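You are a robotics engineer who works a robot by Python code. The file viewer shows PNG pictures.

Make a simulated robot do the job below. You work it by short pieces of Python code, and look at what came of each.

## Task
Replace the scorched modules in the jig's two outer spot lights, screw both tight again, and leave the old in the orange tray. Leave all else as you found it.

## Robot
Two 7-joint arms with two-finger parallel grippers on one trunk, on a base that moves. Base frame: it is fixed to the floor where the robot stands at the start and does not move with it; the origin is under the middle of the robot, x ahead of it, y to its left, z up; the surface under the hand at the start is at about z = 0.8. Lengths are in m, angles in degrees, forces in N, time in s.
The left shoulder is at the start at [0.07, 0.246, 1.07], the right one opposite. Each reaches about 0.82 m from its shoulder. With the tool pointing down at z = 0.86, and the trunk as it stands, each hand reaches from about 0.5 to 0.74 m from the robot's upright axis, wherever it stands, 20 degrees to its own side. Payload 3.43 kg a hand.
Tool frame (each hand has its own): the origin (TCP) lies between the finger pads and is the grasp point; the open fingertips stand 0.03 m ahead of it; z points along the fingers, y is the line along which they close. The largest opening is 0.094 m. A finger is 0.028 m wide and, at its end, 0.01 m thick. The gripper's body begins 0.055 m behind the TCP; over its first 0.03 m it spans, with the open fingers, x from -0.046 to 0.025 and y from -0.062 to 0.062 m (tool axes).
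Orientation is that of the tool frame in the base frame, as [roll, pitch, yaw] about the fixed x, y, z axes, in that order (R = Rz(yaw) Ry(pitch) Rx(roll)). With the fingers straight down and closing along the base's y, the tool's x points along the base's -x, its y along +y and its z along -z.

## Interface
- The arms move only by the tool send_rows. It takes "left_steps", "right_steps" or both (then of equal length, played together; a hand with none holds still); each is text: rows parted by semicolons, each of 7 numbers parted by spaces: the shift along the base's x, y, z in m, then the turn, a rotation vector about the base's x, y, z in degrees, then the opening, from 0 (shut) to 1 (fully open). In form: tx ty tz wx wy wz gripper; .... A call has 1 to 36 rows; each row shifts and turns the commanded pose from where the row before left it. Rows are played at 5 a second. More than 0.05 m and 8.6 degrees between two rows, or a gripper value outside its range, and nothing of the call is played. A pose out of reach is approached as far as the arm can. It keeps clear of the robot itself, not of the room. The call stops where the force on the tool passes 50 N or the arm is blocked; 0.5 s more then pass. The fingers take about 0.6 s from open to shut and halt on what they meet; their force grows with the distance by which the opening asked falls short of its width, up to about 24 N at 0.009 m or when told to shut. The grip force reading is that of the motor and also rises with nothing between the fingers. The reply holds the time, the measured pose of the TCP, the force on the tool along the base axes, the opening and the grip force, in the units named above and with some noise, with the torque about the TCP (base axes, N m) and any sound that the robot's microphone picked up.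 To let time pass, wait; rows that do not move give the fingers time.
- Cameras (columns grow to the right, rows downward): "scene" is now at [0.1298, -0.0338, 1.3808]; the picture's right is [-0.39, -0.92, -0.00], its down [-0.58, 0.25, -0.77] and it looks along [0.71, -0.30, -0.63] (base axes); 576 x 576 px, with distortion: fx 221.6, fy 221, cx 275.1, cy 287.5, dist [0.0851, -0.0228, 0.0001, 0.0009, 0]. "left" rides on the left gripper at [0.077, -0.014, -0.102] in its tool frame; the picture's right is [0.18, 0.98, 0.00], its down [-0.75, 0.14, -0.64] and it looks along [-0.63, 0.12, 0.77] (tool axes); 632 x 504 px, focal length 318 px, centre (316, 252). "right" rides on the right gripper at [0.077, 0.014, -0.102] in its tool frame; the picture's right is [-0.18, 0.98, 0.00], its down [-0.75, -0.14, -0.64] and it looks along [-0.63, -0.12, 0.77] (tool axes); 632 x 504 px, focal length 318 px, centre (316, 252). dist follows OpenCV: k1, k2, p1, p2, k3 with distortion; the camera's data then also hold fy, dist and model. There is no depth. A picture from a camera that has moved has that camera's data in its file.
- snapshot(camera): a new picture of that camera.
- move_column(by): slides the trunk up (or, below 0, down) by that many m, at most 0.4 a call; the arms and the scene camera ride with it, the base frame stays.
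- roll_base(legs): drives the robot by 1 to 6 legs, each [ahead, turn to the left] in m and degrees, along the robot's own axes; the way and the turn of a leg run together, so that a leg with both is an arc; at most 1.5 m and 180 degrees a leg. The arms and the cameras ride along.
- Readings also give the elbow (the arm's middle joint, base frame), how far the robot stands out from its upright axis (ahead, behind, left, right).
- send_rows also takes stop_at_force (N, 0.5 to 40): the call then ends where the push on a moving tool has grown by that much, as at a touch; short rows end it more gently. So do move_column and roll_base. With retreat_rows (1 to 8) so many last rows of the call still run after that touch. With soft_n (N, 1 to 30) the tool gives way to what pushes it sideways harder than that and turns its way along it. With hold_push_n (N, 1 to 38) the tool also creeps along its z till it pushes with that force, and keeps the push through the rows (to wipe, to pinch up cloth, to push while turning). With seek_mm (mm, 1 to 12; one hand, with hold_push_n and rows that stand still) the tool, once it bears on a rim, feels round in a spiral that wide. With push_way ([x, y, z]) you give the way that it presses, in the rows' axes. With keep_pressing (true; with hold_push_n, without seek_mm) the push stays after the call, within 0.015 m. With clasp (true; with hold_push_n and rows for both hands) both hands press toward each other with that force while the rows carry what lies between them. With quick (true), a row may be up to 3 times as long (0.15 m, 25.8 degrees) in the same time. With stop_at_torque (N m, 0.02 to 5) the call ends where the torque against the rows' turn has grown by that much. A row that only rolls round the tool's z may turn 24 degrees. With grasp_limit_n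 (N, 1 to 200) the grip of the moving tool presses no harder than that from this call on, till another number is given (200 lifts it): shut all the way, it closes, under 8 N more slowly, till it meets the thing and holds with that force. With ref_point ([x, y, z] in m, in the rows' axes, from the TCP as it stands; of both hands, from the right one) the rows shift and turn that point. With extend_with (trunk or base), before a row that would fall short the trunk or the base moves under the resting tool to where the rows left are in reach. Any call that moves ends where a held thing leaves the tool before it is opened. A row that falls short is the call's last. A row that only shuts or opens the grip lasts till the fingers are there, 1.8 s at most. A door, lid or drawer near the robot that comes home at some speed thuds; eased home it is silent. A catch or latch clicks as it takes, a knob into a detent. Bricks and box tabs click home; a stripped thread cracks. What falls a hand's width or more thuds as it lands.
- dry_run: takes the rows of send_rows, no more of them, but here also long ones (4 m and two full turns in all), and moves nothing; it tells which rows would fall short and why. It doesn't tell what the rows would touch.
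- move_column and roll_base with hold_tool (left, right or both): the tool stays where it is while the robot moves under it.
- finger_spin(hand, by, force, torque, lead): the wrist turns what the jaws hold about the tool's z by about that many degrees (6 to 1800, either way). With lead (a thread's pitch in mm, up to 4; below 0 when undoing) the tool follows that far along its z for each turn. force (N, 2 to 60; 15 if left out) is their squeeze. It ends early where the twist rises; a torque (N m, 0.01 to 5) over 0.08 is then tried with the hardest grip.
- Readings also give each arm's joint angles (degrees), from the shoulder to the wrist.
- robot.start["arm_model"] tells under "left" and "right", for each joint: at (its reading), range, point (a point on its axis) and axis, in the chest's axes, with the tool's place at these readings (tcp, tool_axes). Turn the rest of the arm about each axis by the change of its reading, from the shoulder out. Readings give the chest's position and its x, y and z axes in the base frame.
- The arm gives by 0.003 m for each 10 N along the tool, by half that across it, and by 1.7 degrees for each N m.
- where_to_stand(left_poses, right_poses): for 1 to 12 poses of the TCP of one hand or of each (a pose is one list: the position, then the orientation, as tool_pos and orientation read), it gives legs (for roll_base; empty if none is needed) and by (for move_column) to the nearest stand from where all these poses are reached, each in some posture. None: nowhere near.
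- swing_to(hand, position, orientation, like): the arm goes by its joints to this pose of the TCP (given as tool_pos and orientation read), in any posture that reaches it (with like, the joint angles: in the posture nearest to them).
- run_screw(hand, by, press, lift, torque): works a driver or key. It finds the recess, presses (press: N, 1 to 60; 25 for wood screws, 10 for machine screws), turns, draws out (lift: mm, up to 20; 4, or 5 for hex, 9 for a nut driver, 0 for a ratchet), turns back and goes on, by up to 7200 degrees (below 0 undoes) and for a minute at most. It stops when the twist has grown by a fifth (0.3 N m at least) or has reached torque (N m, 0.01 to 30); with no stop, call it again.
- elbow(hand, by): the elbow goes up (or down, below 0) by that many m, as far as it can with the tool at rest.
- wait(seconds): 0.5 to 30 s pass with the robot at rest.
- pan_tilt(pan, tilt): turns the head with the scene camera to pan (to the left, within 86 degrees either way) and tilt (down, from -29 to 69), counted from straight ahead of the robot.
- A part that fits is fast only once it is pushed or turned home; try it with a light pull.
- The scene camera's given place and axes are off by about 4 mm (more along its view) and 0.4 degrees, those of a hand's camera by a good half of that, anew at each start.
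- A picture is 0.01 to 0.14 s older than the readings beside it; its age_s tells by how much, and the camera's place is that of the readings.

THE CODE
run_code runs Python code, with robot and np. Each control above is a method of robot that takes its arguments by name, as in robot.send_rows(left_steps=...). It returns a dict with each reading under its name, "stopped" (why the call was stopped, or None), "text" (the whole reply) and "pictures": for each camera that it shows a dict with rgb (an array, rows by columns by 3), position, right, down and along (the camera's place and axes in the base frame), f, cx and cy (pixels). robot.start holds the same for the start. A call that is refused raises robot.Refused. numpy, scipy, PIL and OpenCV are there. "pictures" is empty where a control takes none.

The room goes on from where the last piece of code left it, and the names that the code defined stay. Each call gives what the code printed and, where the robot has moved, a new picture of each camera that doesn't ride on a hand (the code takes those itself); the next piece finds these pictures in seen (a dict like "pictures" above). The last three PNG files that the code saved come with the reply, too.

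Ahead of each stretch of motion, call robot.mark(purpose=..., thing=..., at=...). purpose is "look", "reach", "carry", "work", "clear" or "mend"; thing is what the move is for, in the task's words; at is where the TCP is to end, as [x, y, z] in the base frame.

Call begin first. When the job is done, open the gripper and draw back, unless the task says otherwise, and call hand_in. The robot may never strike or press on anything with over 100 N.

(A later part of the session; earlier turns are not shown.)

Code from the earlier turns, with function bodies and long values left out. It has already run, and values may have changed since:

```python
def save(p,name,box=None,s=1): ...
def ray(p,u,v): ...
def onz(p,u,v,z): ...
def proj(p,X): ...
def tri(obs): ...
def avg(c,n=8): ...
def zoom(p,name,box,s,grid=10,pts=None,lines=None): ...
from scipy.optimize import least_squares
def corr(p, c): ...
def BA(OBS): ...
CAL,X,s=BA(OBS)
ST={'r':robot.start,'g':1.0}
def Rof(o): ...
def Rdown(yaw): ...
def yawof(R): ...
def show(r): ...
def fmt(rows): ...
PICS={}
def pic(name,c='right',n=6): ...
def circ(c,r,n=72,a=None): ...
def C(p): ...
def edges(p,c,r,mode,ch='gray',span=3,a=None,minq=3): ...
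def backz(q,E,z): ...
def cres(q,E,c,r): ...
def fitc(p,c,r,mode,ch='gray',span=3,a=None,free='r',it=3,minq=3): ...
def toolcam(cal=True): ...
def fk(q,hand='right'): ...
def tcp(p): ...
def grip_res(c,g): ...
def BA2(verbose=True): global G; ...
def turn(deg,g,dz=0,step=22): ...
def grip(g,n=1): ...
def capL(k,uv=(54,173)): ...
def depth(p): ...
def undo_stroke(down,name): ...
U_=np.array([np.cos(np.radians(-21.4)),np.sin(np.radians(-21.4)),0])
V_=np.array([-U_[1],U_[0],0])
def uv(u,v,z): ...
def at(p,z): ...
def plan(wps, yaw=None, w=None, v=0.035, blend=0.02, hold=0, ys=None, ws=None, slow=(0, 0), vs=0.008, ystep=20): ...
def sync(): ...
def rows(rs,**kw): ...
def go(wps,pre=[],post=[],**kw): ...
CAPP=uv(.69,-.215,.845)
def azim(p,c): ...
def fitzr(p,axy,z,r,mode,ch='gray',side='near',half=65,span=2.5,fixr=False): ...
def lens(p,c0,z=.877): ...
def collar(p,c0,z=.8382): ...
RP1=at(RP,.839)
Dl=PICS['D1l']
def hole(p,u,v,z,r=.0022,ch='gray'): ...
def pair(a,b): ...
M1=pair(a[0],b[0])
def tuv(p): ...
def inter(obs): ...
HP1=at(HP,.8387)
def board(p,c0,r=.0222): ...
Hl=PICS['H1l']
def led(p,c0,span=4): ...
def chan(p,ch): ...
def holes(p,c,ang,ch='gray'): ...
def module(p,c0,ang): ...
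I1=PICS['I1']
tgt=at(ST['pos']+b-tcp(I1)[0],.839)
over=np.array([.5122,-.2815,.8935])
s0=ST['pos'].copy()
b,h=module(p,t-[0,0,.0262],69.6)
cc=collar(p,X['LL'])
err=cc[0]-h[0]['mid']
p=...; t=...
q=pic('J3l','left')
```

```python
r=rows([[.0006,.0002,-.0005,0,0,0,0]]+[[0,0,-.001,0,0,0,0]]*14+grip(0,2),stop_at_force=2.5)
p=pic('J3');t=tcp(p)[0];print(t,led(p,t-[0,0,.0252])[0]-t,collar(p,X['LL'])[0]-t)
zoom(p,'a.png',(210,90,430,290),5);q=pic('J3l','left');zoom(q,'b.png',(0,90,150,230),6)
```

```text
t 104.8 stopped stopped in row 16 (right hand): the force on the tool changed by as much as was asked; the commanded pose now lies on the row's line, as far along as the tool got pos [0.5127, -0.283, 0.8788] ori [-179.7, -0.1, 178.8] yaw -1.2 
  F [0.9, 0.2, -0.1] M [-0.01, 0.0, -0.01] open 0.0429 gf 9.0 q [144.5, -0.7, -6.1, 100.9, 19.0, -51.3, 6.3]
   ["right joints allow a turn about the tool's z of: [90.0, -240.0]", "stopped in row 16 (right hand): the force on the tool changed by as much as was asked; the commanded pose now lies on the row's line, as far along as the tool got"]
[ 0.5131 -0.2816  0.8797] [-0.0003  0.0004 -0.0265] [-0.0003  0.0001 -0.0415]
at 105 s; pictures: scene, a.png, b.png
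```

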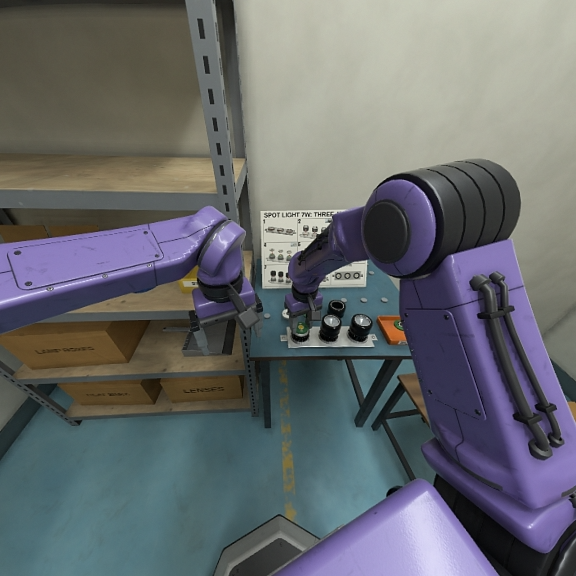

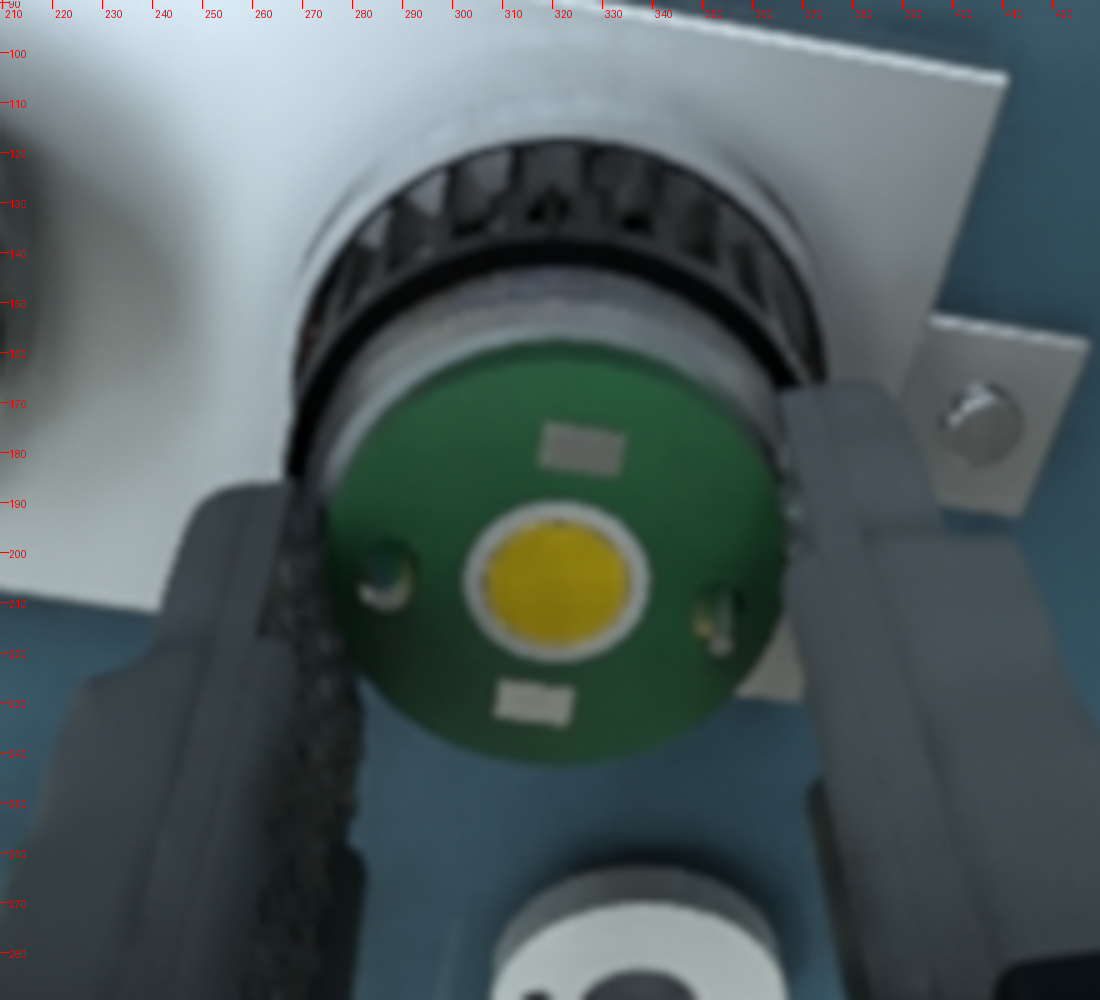

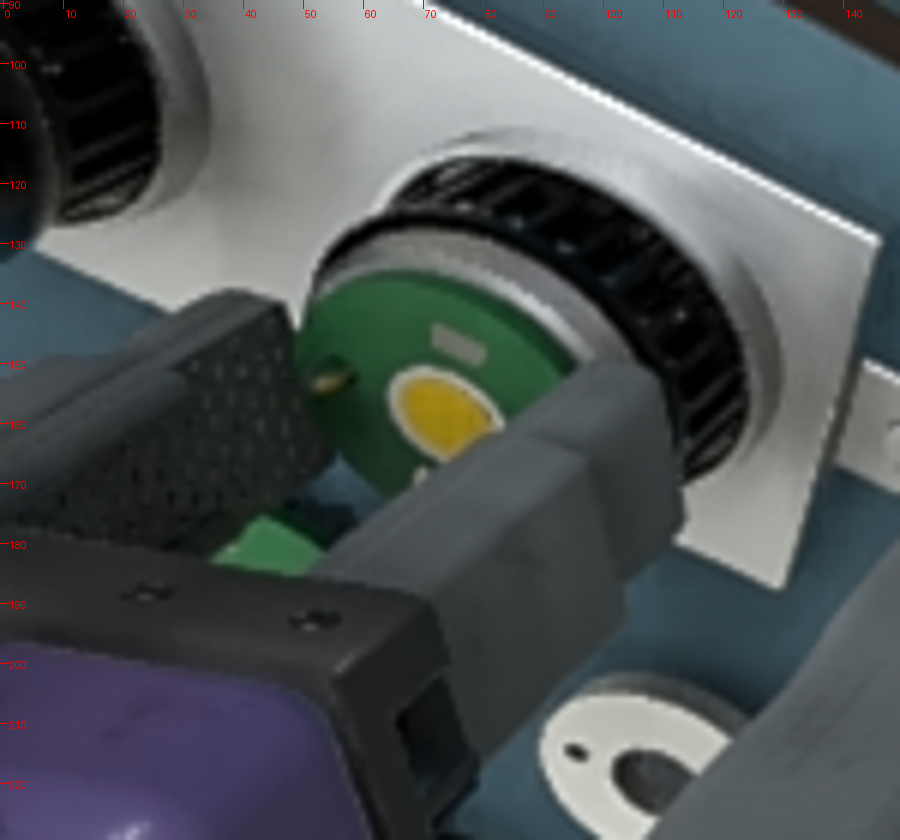

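```python
def holder(p,c0,ang):
    t=tcp(p)[0];c,rr,E,st=fitc(p,c0,.00914,'rise',span=5,minq=1);b,rb,E,st2=fitc(p,c,.0222,'fall',span=2.5,minq=2);h=holes(p,b,ang)
    print('bore',c-t,rr,st,'rim',b-t,rb,st2,'holes',h[0]['mid']-t,h[0]['d'],h[0]['ang'],'tcp',t);return b,h
ST['pos']=np.array([.5130,-.2821,.879]);ST['yaw']=-1.2
robot.mark(purpose='clear',thing="new module",at=[.513,-.282,.905])
rows(grip(.055/.094))
robot.mark(purpose='reach',thing="left spot light's holder",at=list(HP1))
r=go([at(ST['pos'],.91),at(HP1,.91),HP1],yaw=-21.4,ys=(.02,.04),hold=2,slow=(.01,.015),blend=.025,v=.03)
p=pic('K1');b,h=holder(p,at(X['p0'],.8168),69.7);e=b-tcp(p)[0]
q=pic('K1l','left');zoom(q,'b.png',(0,90,150,230),6)
if np.linalg.norm(e[:2])<.0015:
    rows(grip(0,3),grasp_limit_n=10)
    over=np.array([.5128,-.2818,.8925])
    robot.mark(purpose='carry',thing="left spot light's holder",at=list(at(over,.883)))
    r=go([at(HP1,.908),at(over,.908),over],v=.03,slow=(.006,.01),vs=.006,hold=3,blend=.025)
    p=pic('K2');t=tcp(p)[0];b,h=holder(p,t+[0,0,e[2]],69.7);cc=collar(p,X['LL']);print('err',cc[0]-h[0]['mid'])
zoom(p,'a.png',(210,90,430,290),5,pts=h[1:])
```

```text
t 105.3 stopped None pos [0.5129, -0.283, 0.8786] ori [-179.7, -0.1, 178.8] yaw -1.2 
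  F [-0.1, -0.4, -0.5] M [0.03, -0.01, 0.01] open 0.0552 gf 0.1 q [144.4, -0.7, -6.1, 100.8, 18.9, -51.3, 6.3]
   ['right_mean force: [0.11, 0.11, 0.39]', "right joints allow a turn about the tool's z of: [90.0, -240.0]"]
t 108.0 stopped None pos [0.6107, -0.2888, 0.8384] ori [-179.5, 0.1, 158.4] yaw -21.6 
  F [0.8, 0.2, 0.4] M [0.03, -0.02, 0.03] open 0.0552 gf 0.0 q [123.0, -1.5, -9.0, 70.2, 26.8, -62.8, 28.9]
   ['right_mean force: [0.06, 0.18, 0.19]', "right joints allow a turn about the tool's z of: [150.0, -240.0]"]
bore [-0.0006  0.0001 -0.0226] 0.009146213255483104 (72, 0.1) rim [-0.0006  0.0001 -0.0226] 0.022142460307229633 (71, 0.15) holes [-0.0006  0.0001 -0.0226] 0.03097 69.95 tcp [ 0.6133 -0.2869  0.8394]
t 109.4 stopped None pos [0.6125, -0.2895, 0.8378] ori [-179.5, 0.0, 158.4] yaw -21.6 
  F [0.6, 0.2, 0.5] M [-0.03, -0.02, 0.03] open 0.0433 gf 8.5 q [122.8, -1.5, -9.0, 70.0, 26.8, -62.9, 28.9]
   ['right_mean force: [0.15, -0.01, -0.01]', "right joints allow a turn about the tool's z of: [150.0, -240.0]"]
t 112.1 stopped None pos [0.5136, -0.2831, 0.894] ori [-179.6, -0.1, 158.7] yaw -21.3 
  F [0.4, -0.3, 0.6] M [0.03, -0.02, 0.01] open 0.0433 gf 8.6 q [145.7, -4.6, -8.7, 100.6, 25.9, -54.4, 23.1]
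   ['right_mean force: [0.12, 0.05, -0.25]', "right joints allow a turn about the tool's z of: [70.0, -260.0]"]
bore [-0.0003  0.0004 -0.0226] 0.009188483841461882 (72, 0.13) rim [-0.0004  0.0005 -0.0226] 0.022146433032712538 (60, 0.15) holes [-0.0004  0.0005 -0.0226] 0.0311 69.59 tcp [ 0.514  -0.2803  0.8951]
err [ 0.0004 -0.0014 -0.0343]
at 112 s; pictures: scene, b.png, a.png
```

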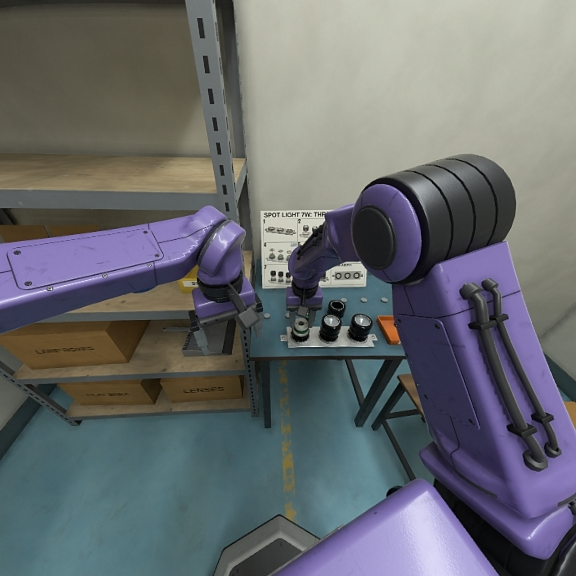

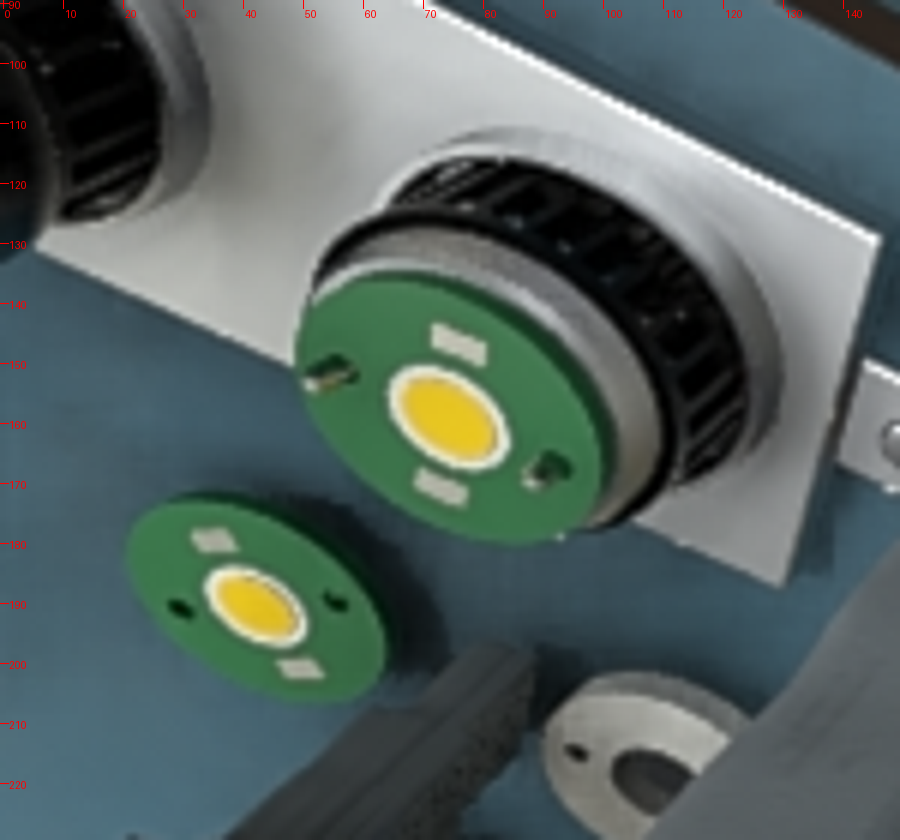

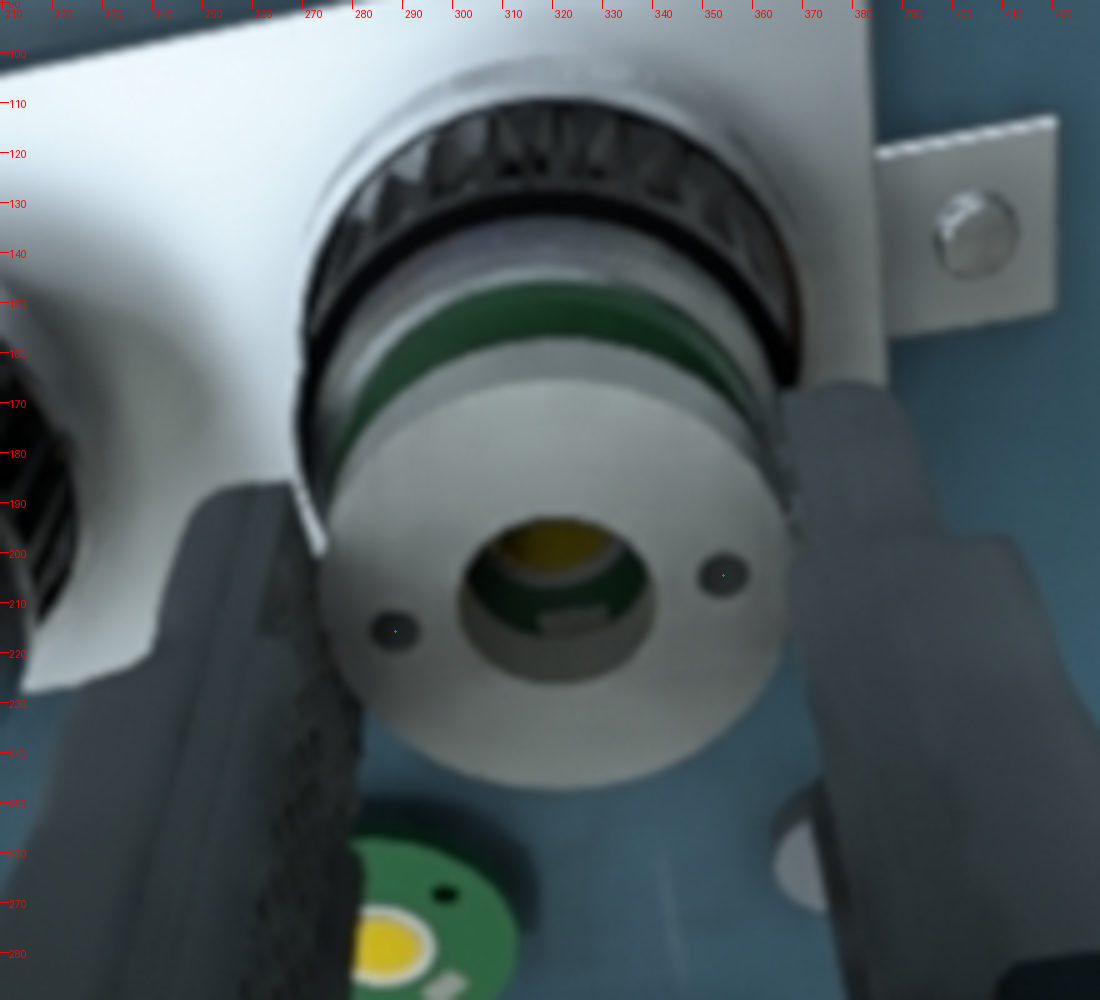

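```python
def collar2(p,c0):
    c,n,s=collar(p,c0);y=yawof(tcp(p)[1]);E=edges(p,c,.0249,'fall','gray',2,y+170+np.arange(-80,81,2),3)
    s=least_squares(lambda x:cres(C(p),E,x,.0249),c,loss='cauchy',f_scale=.5,x_scale=.001);return s.x
for k in('C2','E1','G1','G2','G3','J1','J2','J3','K2'):print(k,collar(PICS[k],X['LL'])[0],collar2(PICS[k],X['LL']))
r=rows([[.0002,-.0011,-.002,0,0,0,0]]+grip(0,2))
p=pic('K3');t=tcp(p)[0];b,h=holder(p,t+[0,0,-.0225],69.7);cc=collar(p,X['LL']);err=cc[0]-h[0]['mid'];print('err',err)
if np.linalg.norm(err[:2])<.0012:
    r=rows([[.6*err[0],.6*err[1],-.0005,0,0,0,0]]+[[0,0,-.001,0,0,0,0]]*9+grip(0,2),stop_at_force=2.5)
    p=pic('K4');t=tcp(p)[0];holder(p,t+[0,0,-.0225],69.7)
zoom(p,'a.png',(210,90,430,290),5);q=pic('K4l','left');zoom(q,'b.png',(0,90,150,230),6)
```

```text
C2 [ 0.5114 -0.2804  0.8382] [ 0.5112 -0.2802  0.8391]
E1 [ 0.512  -0.28    0.8382] [ 0.512  -0.2799  0.8383]
G1 [ 0.5118 -0.2814  0.8382] [ 0.5115 -0.2812  0.8394]
G2 [ 0.5121 -0.2806  0.8382] [ 0.5119 -0.2805  0.839 ]
G3 [ 0.5121 -0.2809  0.8382] [ 0.5121 -0.2809  0.8384]
J1 [ 0.5122 -0.2809  0.8382] [ 0.512  -0.2809  0.8388]
J2 [ 0.5115 -0.2821  0.8382] [ 0.5114 -0.2821  0.8385]
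J3 [ 0.5129 -0.2816  0.8382] [ 0.5127 -0.2815  0.8387]
K2 [ 0.514  -0.2812  0.8382] [ 0.5135 -0.2809  0.8402]
t 112.8 stopped None pos [0.5148, -0.2827, 0.8899] ori [-179.6, -0.1, 158.7] yaw -21.3 
  F [-0.3, -0.4, 0.0] M [-0.02, 0.01, 0.0] open 0.0433 gf 8.9 q [145.4, -4.4, -8.8, 100.7, 25.8, -54.0, 22.9]
   ['right_mean force: [0.05, 0.34, -0.5]', "right joints allow a turn about the tool's z of: [70.0, -260.0]"]
bore [-0.0004  0.0005 -0.0225] 0.009183536481230879 (72, 0.13) rim [-0.0005  0.0006 -0.0225] 0.022112637374150302 (62, 0.18) holes [-0.0005  0.0006 -0.0225] 0.03107 69.52 tcp [ 0.5132 -0.2823  0.8916]
err [ 0.0003 -0.0001 -0.0309]
t 115.2 stopped stopped in row 10 (right hand): the force on the tool changed by as much as was asked; the commanded pose now lies on the row's line, as far along as the tool got pos [0.5138, -0.2833, 0.8832] ori [-179.6, -0.1, 158.6] yaw -21.4 
  F [0.1, 0.2, 0.6] M [0.0, 0.01, 0.01] open 0.0433 gf 8.4 q [144.5, -4.3, -8.8, 100.6, 25.6, -52.9, 22.5]
   ["right joints allow a turn about the tool's z of: [70.0, -260.0]", "stopped in row 10 (right hand): the force on the tool changed by as much as was asked; the commanded pose now lies on the row's line, as far along as the tool got"]
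bore [-0.0005  0.0006 -0.0225] 0.009209075664289912 (72, 0.1) rim [-0.0005  0.0005 -0.0225] 0.022108155587949735 (61, 0.17) holes [-0.0006  0.0006 -0.0225] 0.03102 69.35 tcp [ 0.5143 -0.2813  0.8832]
at 115 s; pictures: scene, a.png, b.png
```

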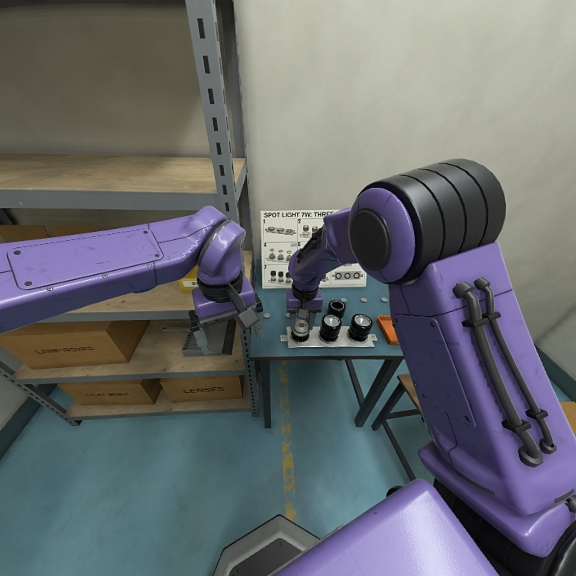

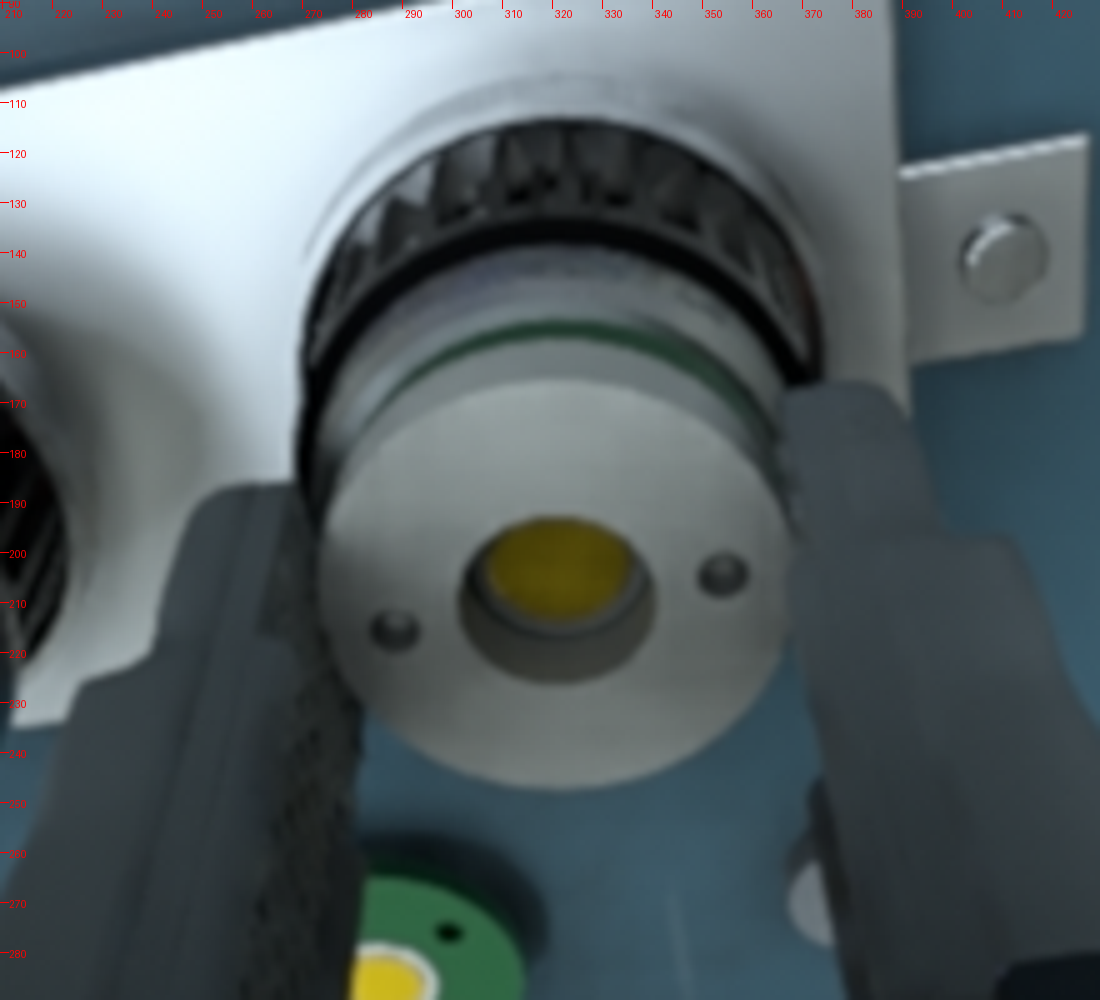

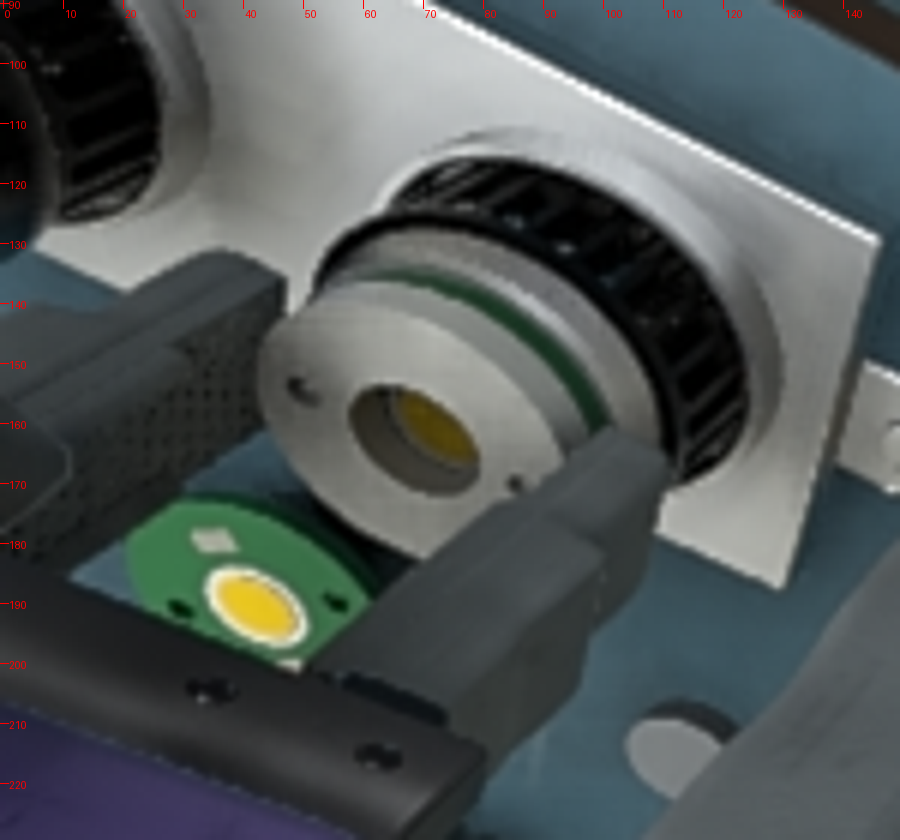

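```python
ST['pos']=np.array([.5132,-.283,.8832]);ST['yaw']=-21.4
robot.mark(purpose='clear',thing="left spot light's holder",at=[.513,-.283,.91])
rows(grip(.058/.094))
robot.mark(purpose='reach',thing="left spot light's reflector and lens",at=list(RP1))
r=go([at(ST['pos'],.912),at(RP1,.912),RP1],hold=2,slow=(.01,.02),blend=.03,v=.035)
p=pic('L1');t=tcp(p)[0];c,rr,E,st=lens(p,t,t[2]-.0175);e=c-t;print(e,rr,st,t)
q=pic('L1l','left');print(fitc(q,at(X['LL'],.8605),.0221,'fall',span=3,free='z')[0],fitc(Dl,at(X['LL'],.8605),.0221,'fall',span=3,free='z')[0])
if np.linalg.norm(e[:2])<.0015:
    rows(grip(0,3),grasp_limit_n=7)
    over=np.array([.5132,-.2826,.903])
    robot.mark(purpose='carry',thing="left spot light's reflector and lens",at=list(at(over,.895)))
    r=go([at(RP1,.92),at(over,.92),over],v=.03,slow=(.006,.01),vs=.006,hold=3,blend=.03)
    p=pic('L2');t=tcp(p)[0];c,rr,E,st=lens(p,t,t[2]-.0175);print(c-t,rr,st,t);print('err',collar(p,X['LL'])[0]-c,collar2(p,X['LL'])-c)
zoom(p,'a.png',(210,90,430,290),5,pts=E);q=pic('L2l','left');zoom(q,'b.png',(0,90,150,230),6)
q=PICS['C3'];t=tcp(q)[0];c=lens(q,t,t[2]-.0175)[0];print('ref',collar(q,X['LL'])[0]-c,collar2(q,X['LL'])-c)
```

```text
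t 115.8 stopped None pos [0.5139, -0.2834, 0.8831] ori [-179.6, -0.1, 158.6] yaw -21.4 
  F [-0.1, -0.5, 0.2] M [-0.04, -0.02, -0.01] open 0.0581 gf 0.1 q [144.4, -4.3, -8.8, 100.6, 25.6, -52.9, 22.5]
   ['right_mean force: [-0.1, -0.14, -0.02]', "right joints allow a turn about the tool's z of: [70.0, -260.0]"]
t 119.0 stopped None pos [0.6627, -0.3516, 0.8394] ori [-179.6, 0.0, 158.6] yaw -21.4 
  F [0.1, 0.4, 1.1] M [0.01, 0.02, 0.02] open 0.0581 gf 0.0 q [108.7, 6.9, -9.3, 42.1, 29.2, -79.0, 31.7]
   ['right_mean force: [0.33, -0.29, -0.04]', "right joints allow a turn about the tool's z of: [150.0, -220.0]"]
[ 0.0003 -0.0005 -0.0175] 0.02360066850035173 (43, 0.07) [ 0.6637 -0.3506  0.8401]
[ 0.5129 -0.282   0.861 ] [ 0.5117 -0.2813  0.8611]
t 120.5 stopped None pos [0.6626, -0.3518, 0.8393] ori [-179.6, -0.1, 158.6] yaw -21.4 
  F [0.4, 0.1, 0.2] M [0.02, -0.01, 0.02] open 0.0458 gf 5.5 q [108.6, 6.9, -9.3, 42.1, 29.2, -79.1, 31.7]
   ['right_mean force: [0.22, -0.03, -0.08]', "right joints allow a turn about the tool's z of: [150.0, -220.0]"]
t 123.8 stopped None pos [0.5131, -0.2826, 0.9029] ori [-179.6, -0.1, 158.6] yaw -21.4 
  F [-0.3, 0.2, -0.2] M [-0.04, -0.02, 0.01] open 0.0458 gf 5.4 q [146.9, -4.3, -8.7, 100.3, 25.7, -56.1, 24.0]
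   ['right_mean force: [0.14, 0.13, -0.25]', "right joints allow a turn about the tool's z of: [70.0, -260.0]"]
[ 0.0011 -0.0003 -0.0175] 0.02378312243714444 (43, 0.16) [ 0.5145 -0.282   0.9032]
err [-0.0021  0.001  -0.0475] [-0.0026  0.0013 -0.0458]
ref [-0.0009 -0.0002 -0.0387] [-0.0012  0.     -0.0376]
at 124 s; pictures: scene, a.png, b.png
```

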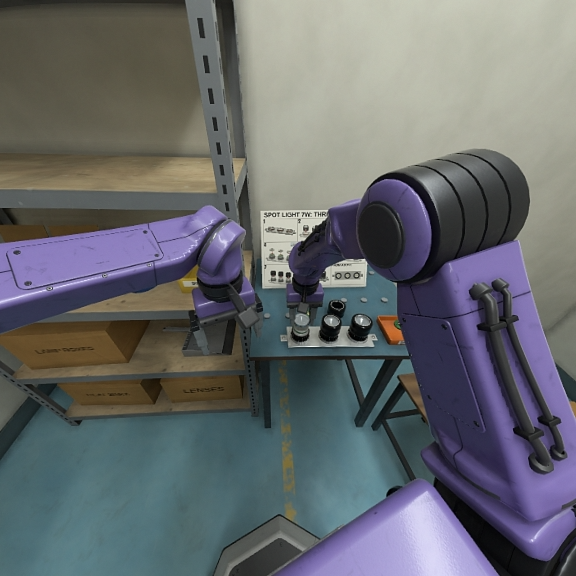

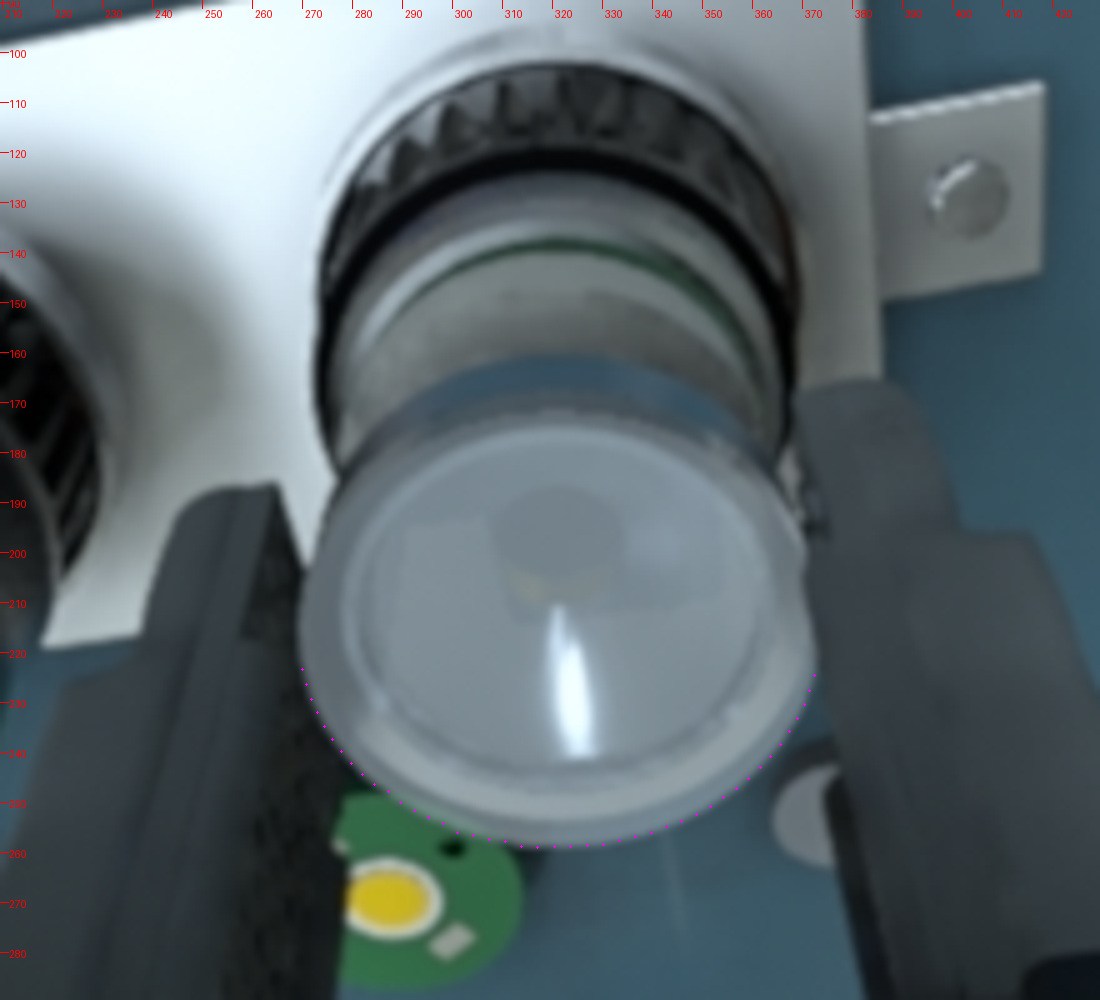

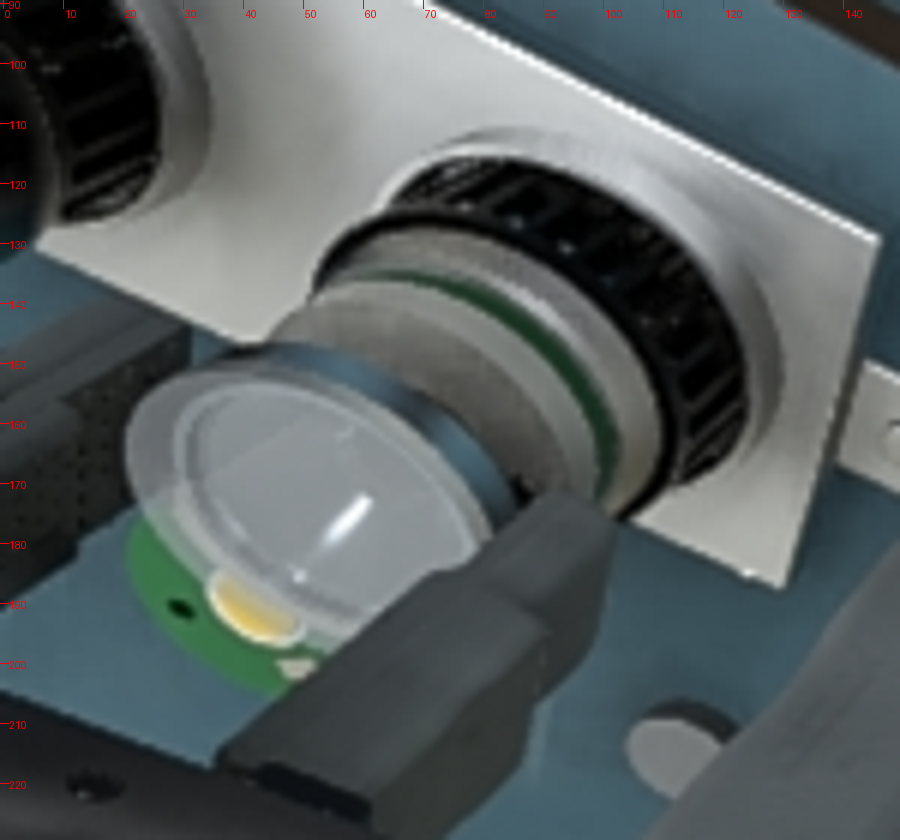

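```python
r=rows([[-.001,.0009,-.002,0,0,0,0]]+[[0,0,-.001,0,0,0,0]]*9+grip(0,2),stop_at_force=2.2)
p=pic('L3');t=tcp(p)[0];c,rr,E,st=lens(p,t,t[2]-.0175);print(c-t,rr,st,t);print('err',collar(p,X['LL'])[0]-c,collar2(p,X['LL'])-c)
zoom(p,'a.png',(210,90,430,290),5);q=pic('L3l','left');zoom(q,'b.png',(0,90,150,230),6)
```

```text
t 126.6 stopped stopped in row 12 (right hand): the force on the tool changed by as much as was asked; the commanded pose now lies on the row's line, as far along as the tool got pos [0.5122, -0.2826, 0.8926] ori [-179.6, -0.1, 158.6] yaw -21.4 
  F [0.3, -0.2, -0.6] M [-0.02, 0.0, 0.01] open 0.0458 gf 5.5 q [145.9, -4.2, -8.6, 100.9, 25.4, -54.3, 23.4]
   ['right_mean force: [0.58, 0.36, 1.27]', "right joints allow a turn about the tool's z of: [70.0, -260.0]", "stopped in row 12 (right hand): the force on the tool changed by as much as was asked; the commanded pose now lies on the row's line, as far along as the tool got"]
[ 0.0012 -0.0004 -0.0175] 0.023704143632109313 (43, 0.12) [ 0.5121 -0.2817  0.8935]
err [-0.0004  0.0004 -0.0378] [-0.0007  0.0005 -0.0369]
at 127 s; pictures: scene, a.png, b.png
```

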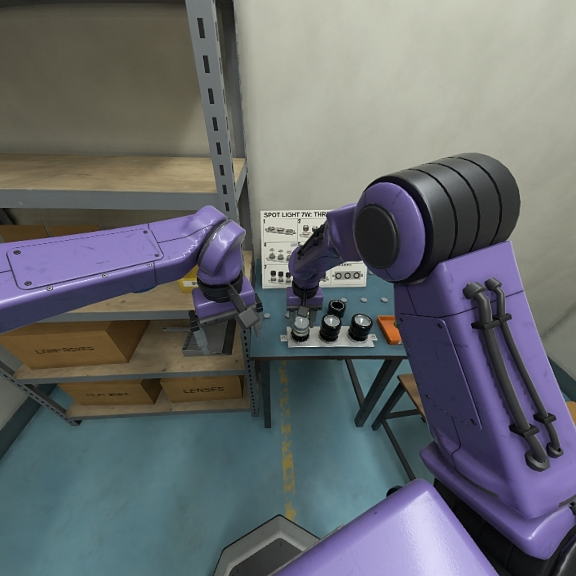

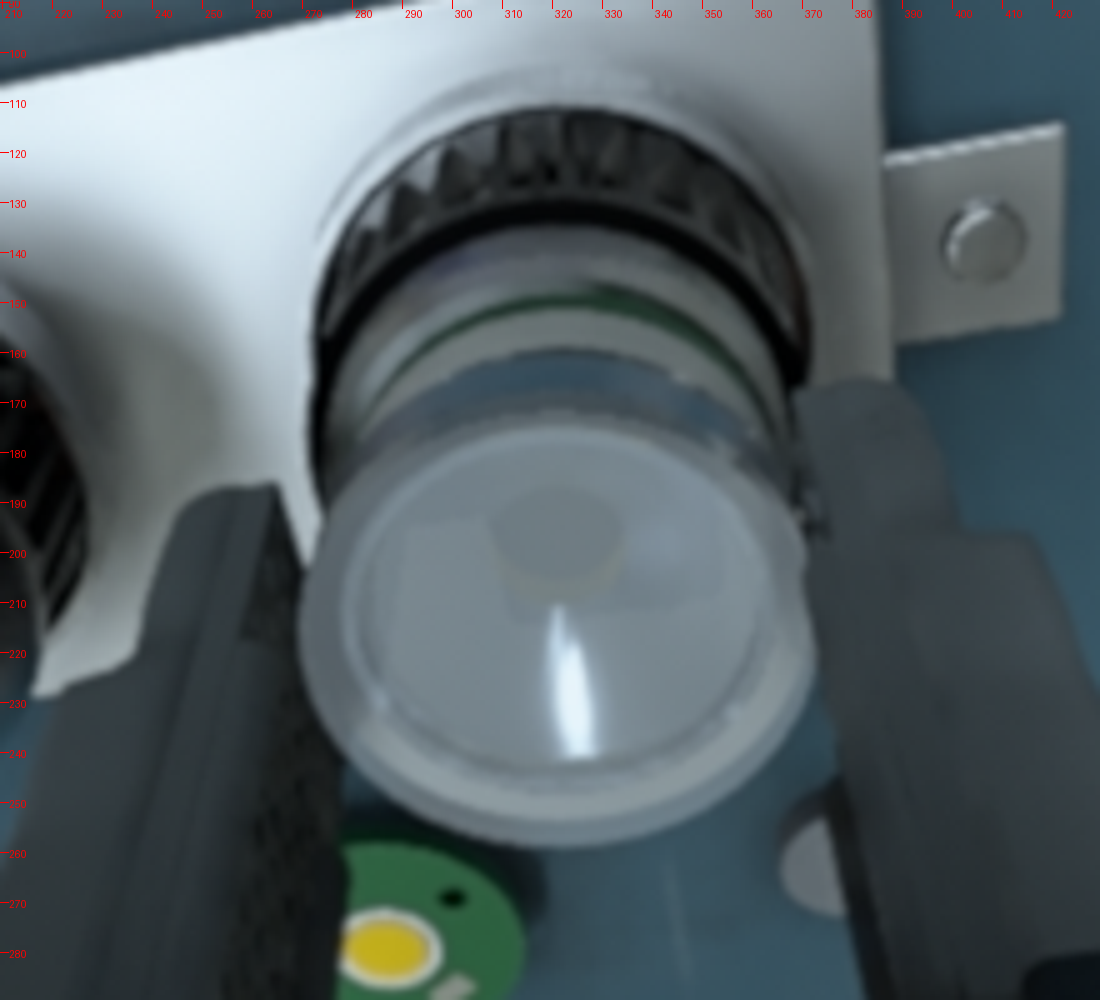

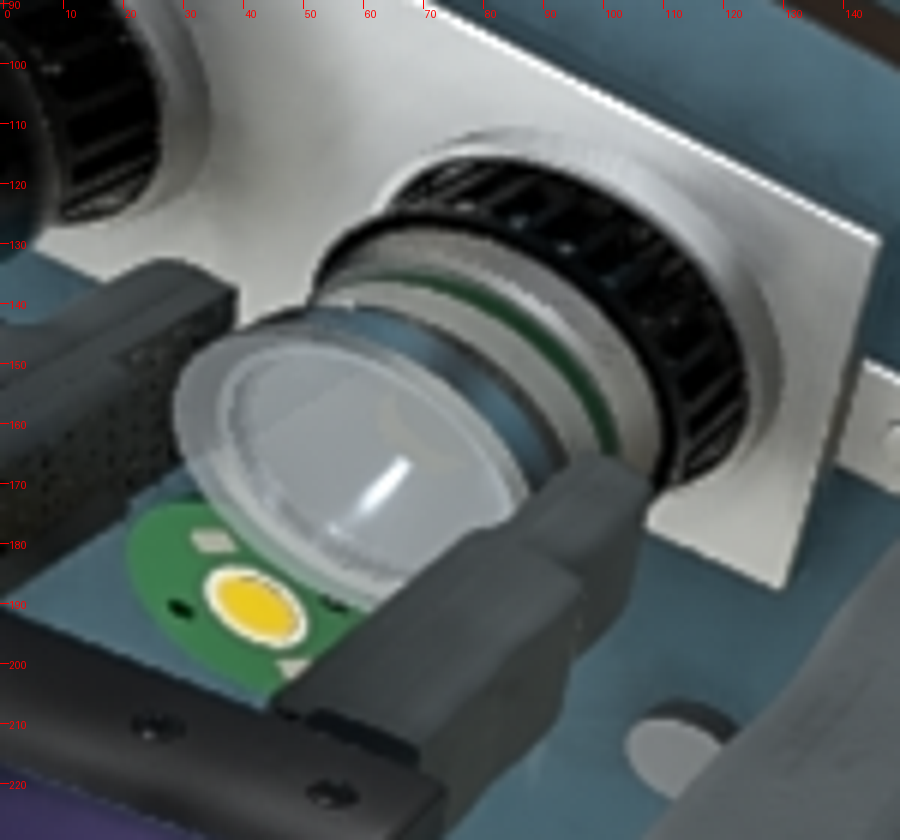

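```python
def capfit(p,c0):
    c,rr,E,st=fitc(p,c0,.0222,'fall',span=6,minq=4,free='z');return c,st
ST['pos']=np.array([.5122,-.2817,.893]);ST['yaw']=-21.4
robot.mark(purpose='clear',thing="left spot light's reflector and lens",at=[.512,-.282,.93])
rows(grip(.06/.094))
CAP1=at(CAPP,.8392)
robot.mark(purpose='reach',thing="left spot light's cap",at=list(CAP1))
r=go([at(ST['pos'],.945),at(CAP1,.935),CAP1],yaw=98,w=.074,ys=(.03,.05),hold=2,slow=(.015,.03),blend=.03,v=.04,vs=.01)
p=pic('M1');t=tcp(p)[0];c,st=capfit(p,t);e=c-t;print(e,st,t)
q=pic('M1l','left');print(fitzr(q,[.5129,-.282],.877,.0235,'fall',side='far',half=80,span=3));zoom(q,'c.png',(10,90,150,220),6)
if np.linalg.norm(e[:2])<.002:
    rows([[.7*e[0],.7*e[1],0,0,0,0,ST['g']]]*int(np.linalg.norm(e[:2])>.0008)+grip(0,3),grasp_limit_n=20)
    over=np.array([.5125,-.282,.923])
    robot.mark(purpose='carry',thing="left spot light's cap",at=list(at(over,.886)))
    r=go([at(CAP1,.95),at(over,.95),over],yaw=218,ys=(.04,.008),v=.04,slow=(.005,.008),hold=3,blend=.03)
    p=pic('M2');t=tcp(p)[0];c,st=capfit(p,t);print(c-t,st,t,tcp(p)[1].as_euler('xyz',degrees=True));print('err',collar(p,X['LL']),collar(p,X['LL'])[0]-c,collar2(p,X['LL'])-c)
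zoom(p,'a.png',(210,70,430,300),4);q=pic('M2l','left');zoom(q,'b.png',(0,90,150,230),6)
```

```text
t 127.2 stopped None pos [0.5123, -0.2827, 0.8924] ori [-179.6, -0.1, 158.6] yaw -21.4 
  F [-0.7, -0.5, -0.4] M [0.0, 0.06, -0.01] open 0.06 gf 0.0 q [145.9, -4.2, -8.6, 100.9, 25.3, -54.3, 23.4]
   ['right_mean force: [0.06, 0.29, 0.3]', "right joints allow a turn about the tool's z of: [70.0, -260.0]"]
t 131.9 stopped None pos [0.5643, -0.4522, 0.8397] ori [-179.6, 0.0, -81.9] yaw 98.1 
  F [0.0, -0.9, -0.2] M [-0.01, 0.0, 0.02] open 0.0752 gf 0.2 q [128.6, 35.7, 7.1, 73.5, -15.6, -65.4, -85.2]
   ['right_mean force: [0.09, -0.2, -0.54]', "right joints allow a turn about the tool's z of: [300.0, -100.0]"]
[-0.0019  0.0006  0.0012] (72, 0.13) [ 0.5647 -0.4511  0.8389]
(np.float64(0.8765), np.float64(0.0234), 41, np.float64(0.4))
t 133.4 stopped None pos [0.5628, -0.4533, 0.8392] ori [-179.6, 0.0, -81.9] yaw 98.1 
  F [1.0, 0.4, 0.9] M [-0.01, 0.0, 0.01] open 0.058 gf 18.6 q [128.9, 35.8, 6.9, 74.0, -15.7, -65.2, -85.1]
   ['right_mean force: [0.23, 0.07, 0.5]', "right joints allow a turn about the tool's z of: [300.0, -100.0]"]
t 137.7 stopped None pos [0.5134, -0.2828, 0.9231] ori [-179.6, -0.2, 37.8] yaw -142.2 
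  F [0.0, 0.7, -0.2] M [0.01, 0.0, 0.0] open 0.058 gf 18.4 q [138.4, 44.5, 33.6, 100.3, -35.3, -81.9, -161.2]
   ['right_mean force: [0.12, -0.09, -0.34]', "right joints allow a turn about the tool's z of: [300.0, -20.0]"]
[-0.0023 -0.0016 -0.0024] (44, 0.22) [ 0.5123 -0.2814  0.9234] [-179.5245   -0.2086   37.7041]
err (array([ 0.5121, -0.2818,  0.8382]), 50, np.float64(0.2801474868740679)) [ 0.0021  0.0012 -0.0828] [ 0.0015  0.0009 -0.0852]
at 138 s; pictures: scene, c.png, a.png, b.png
```

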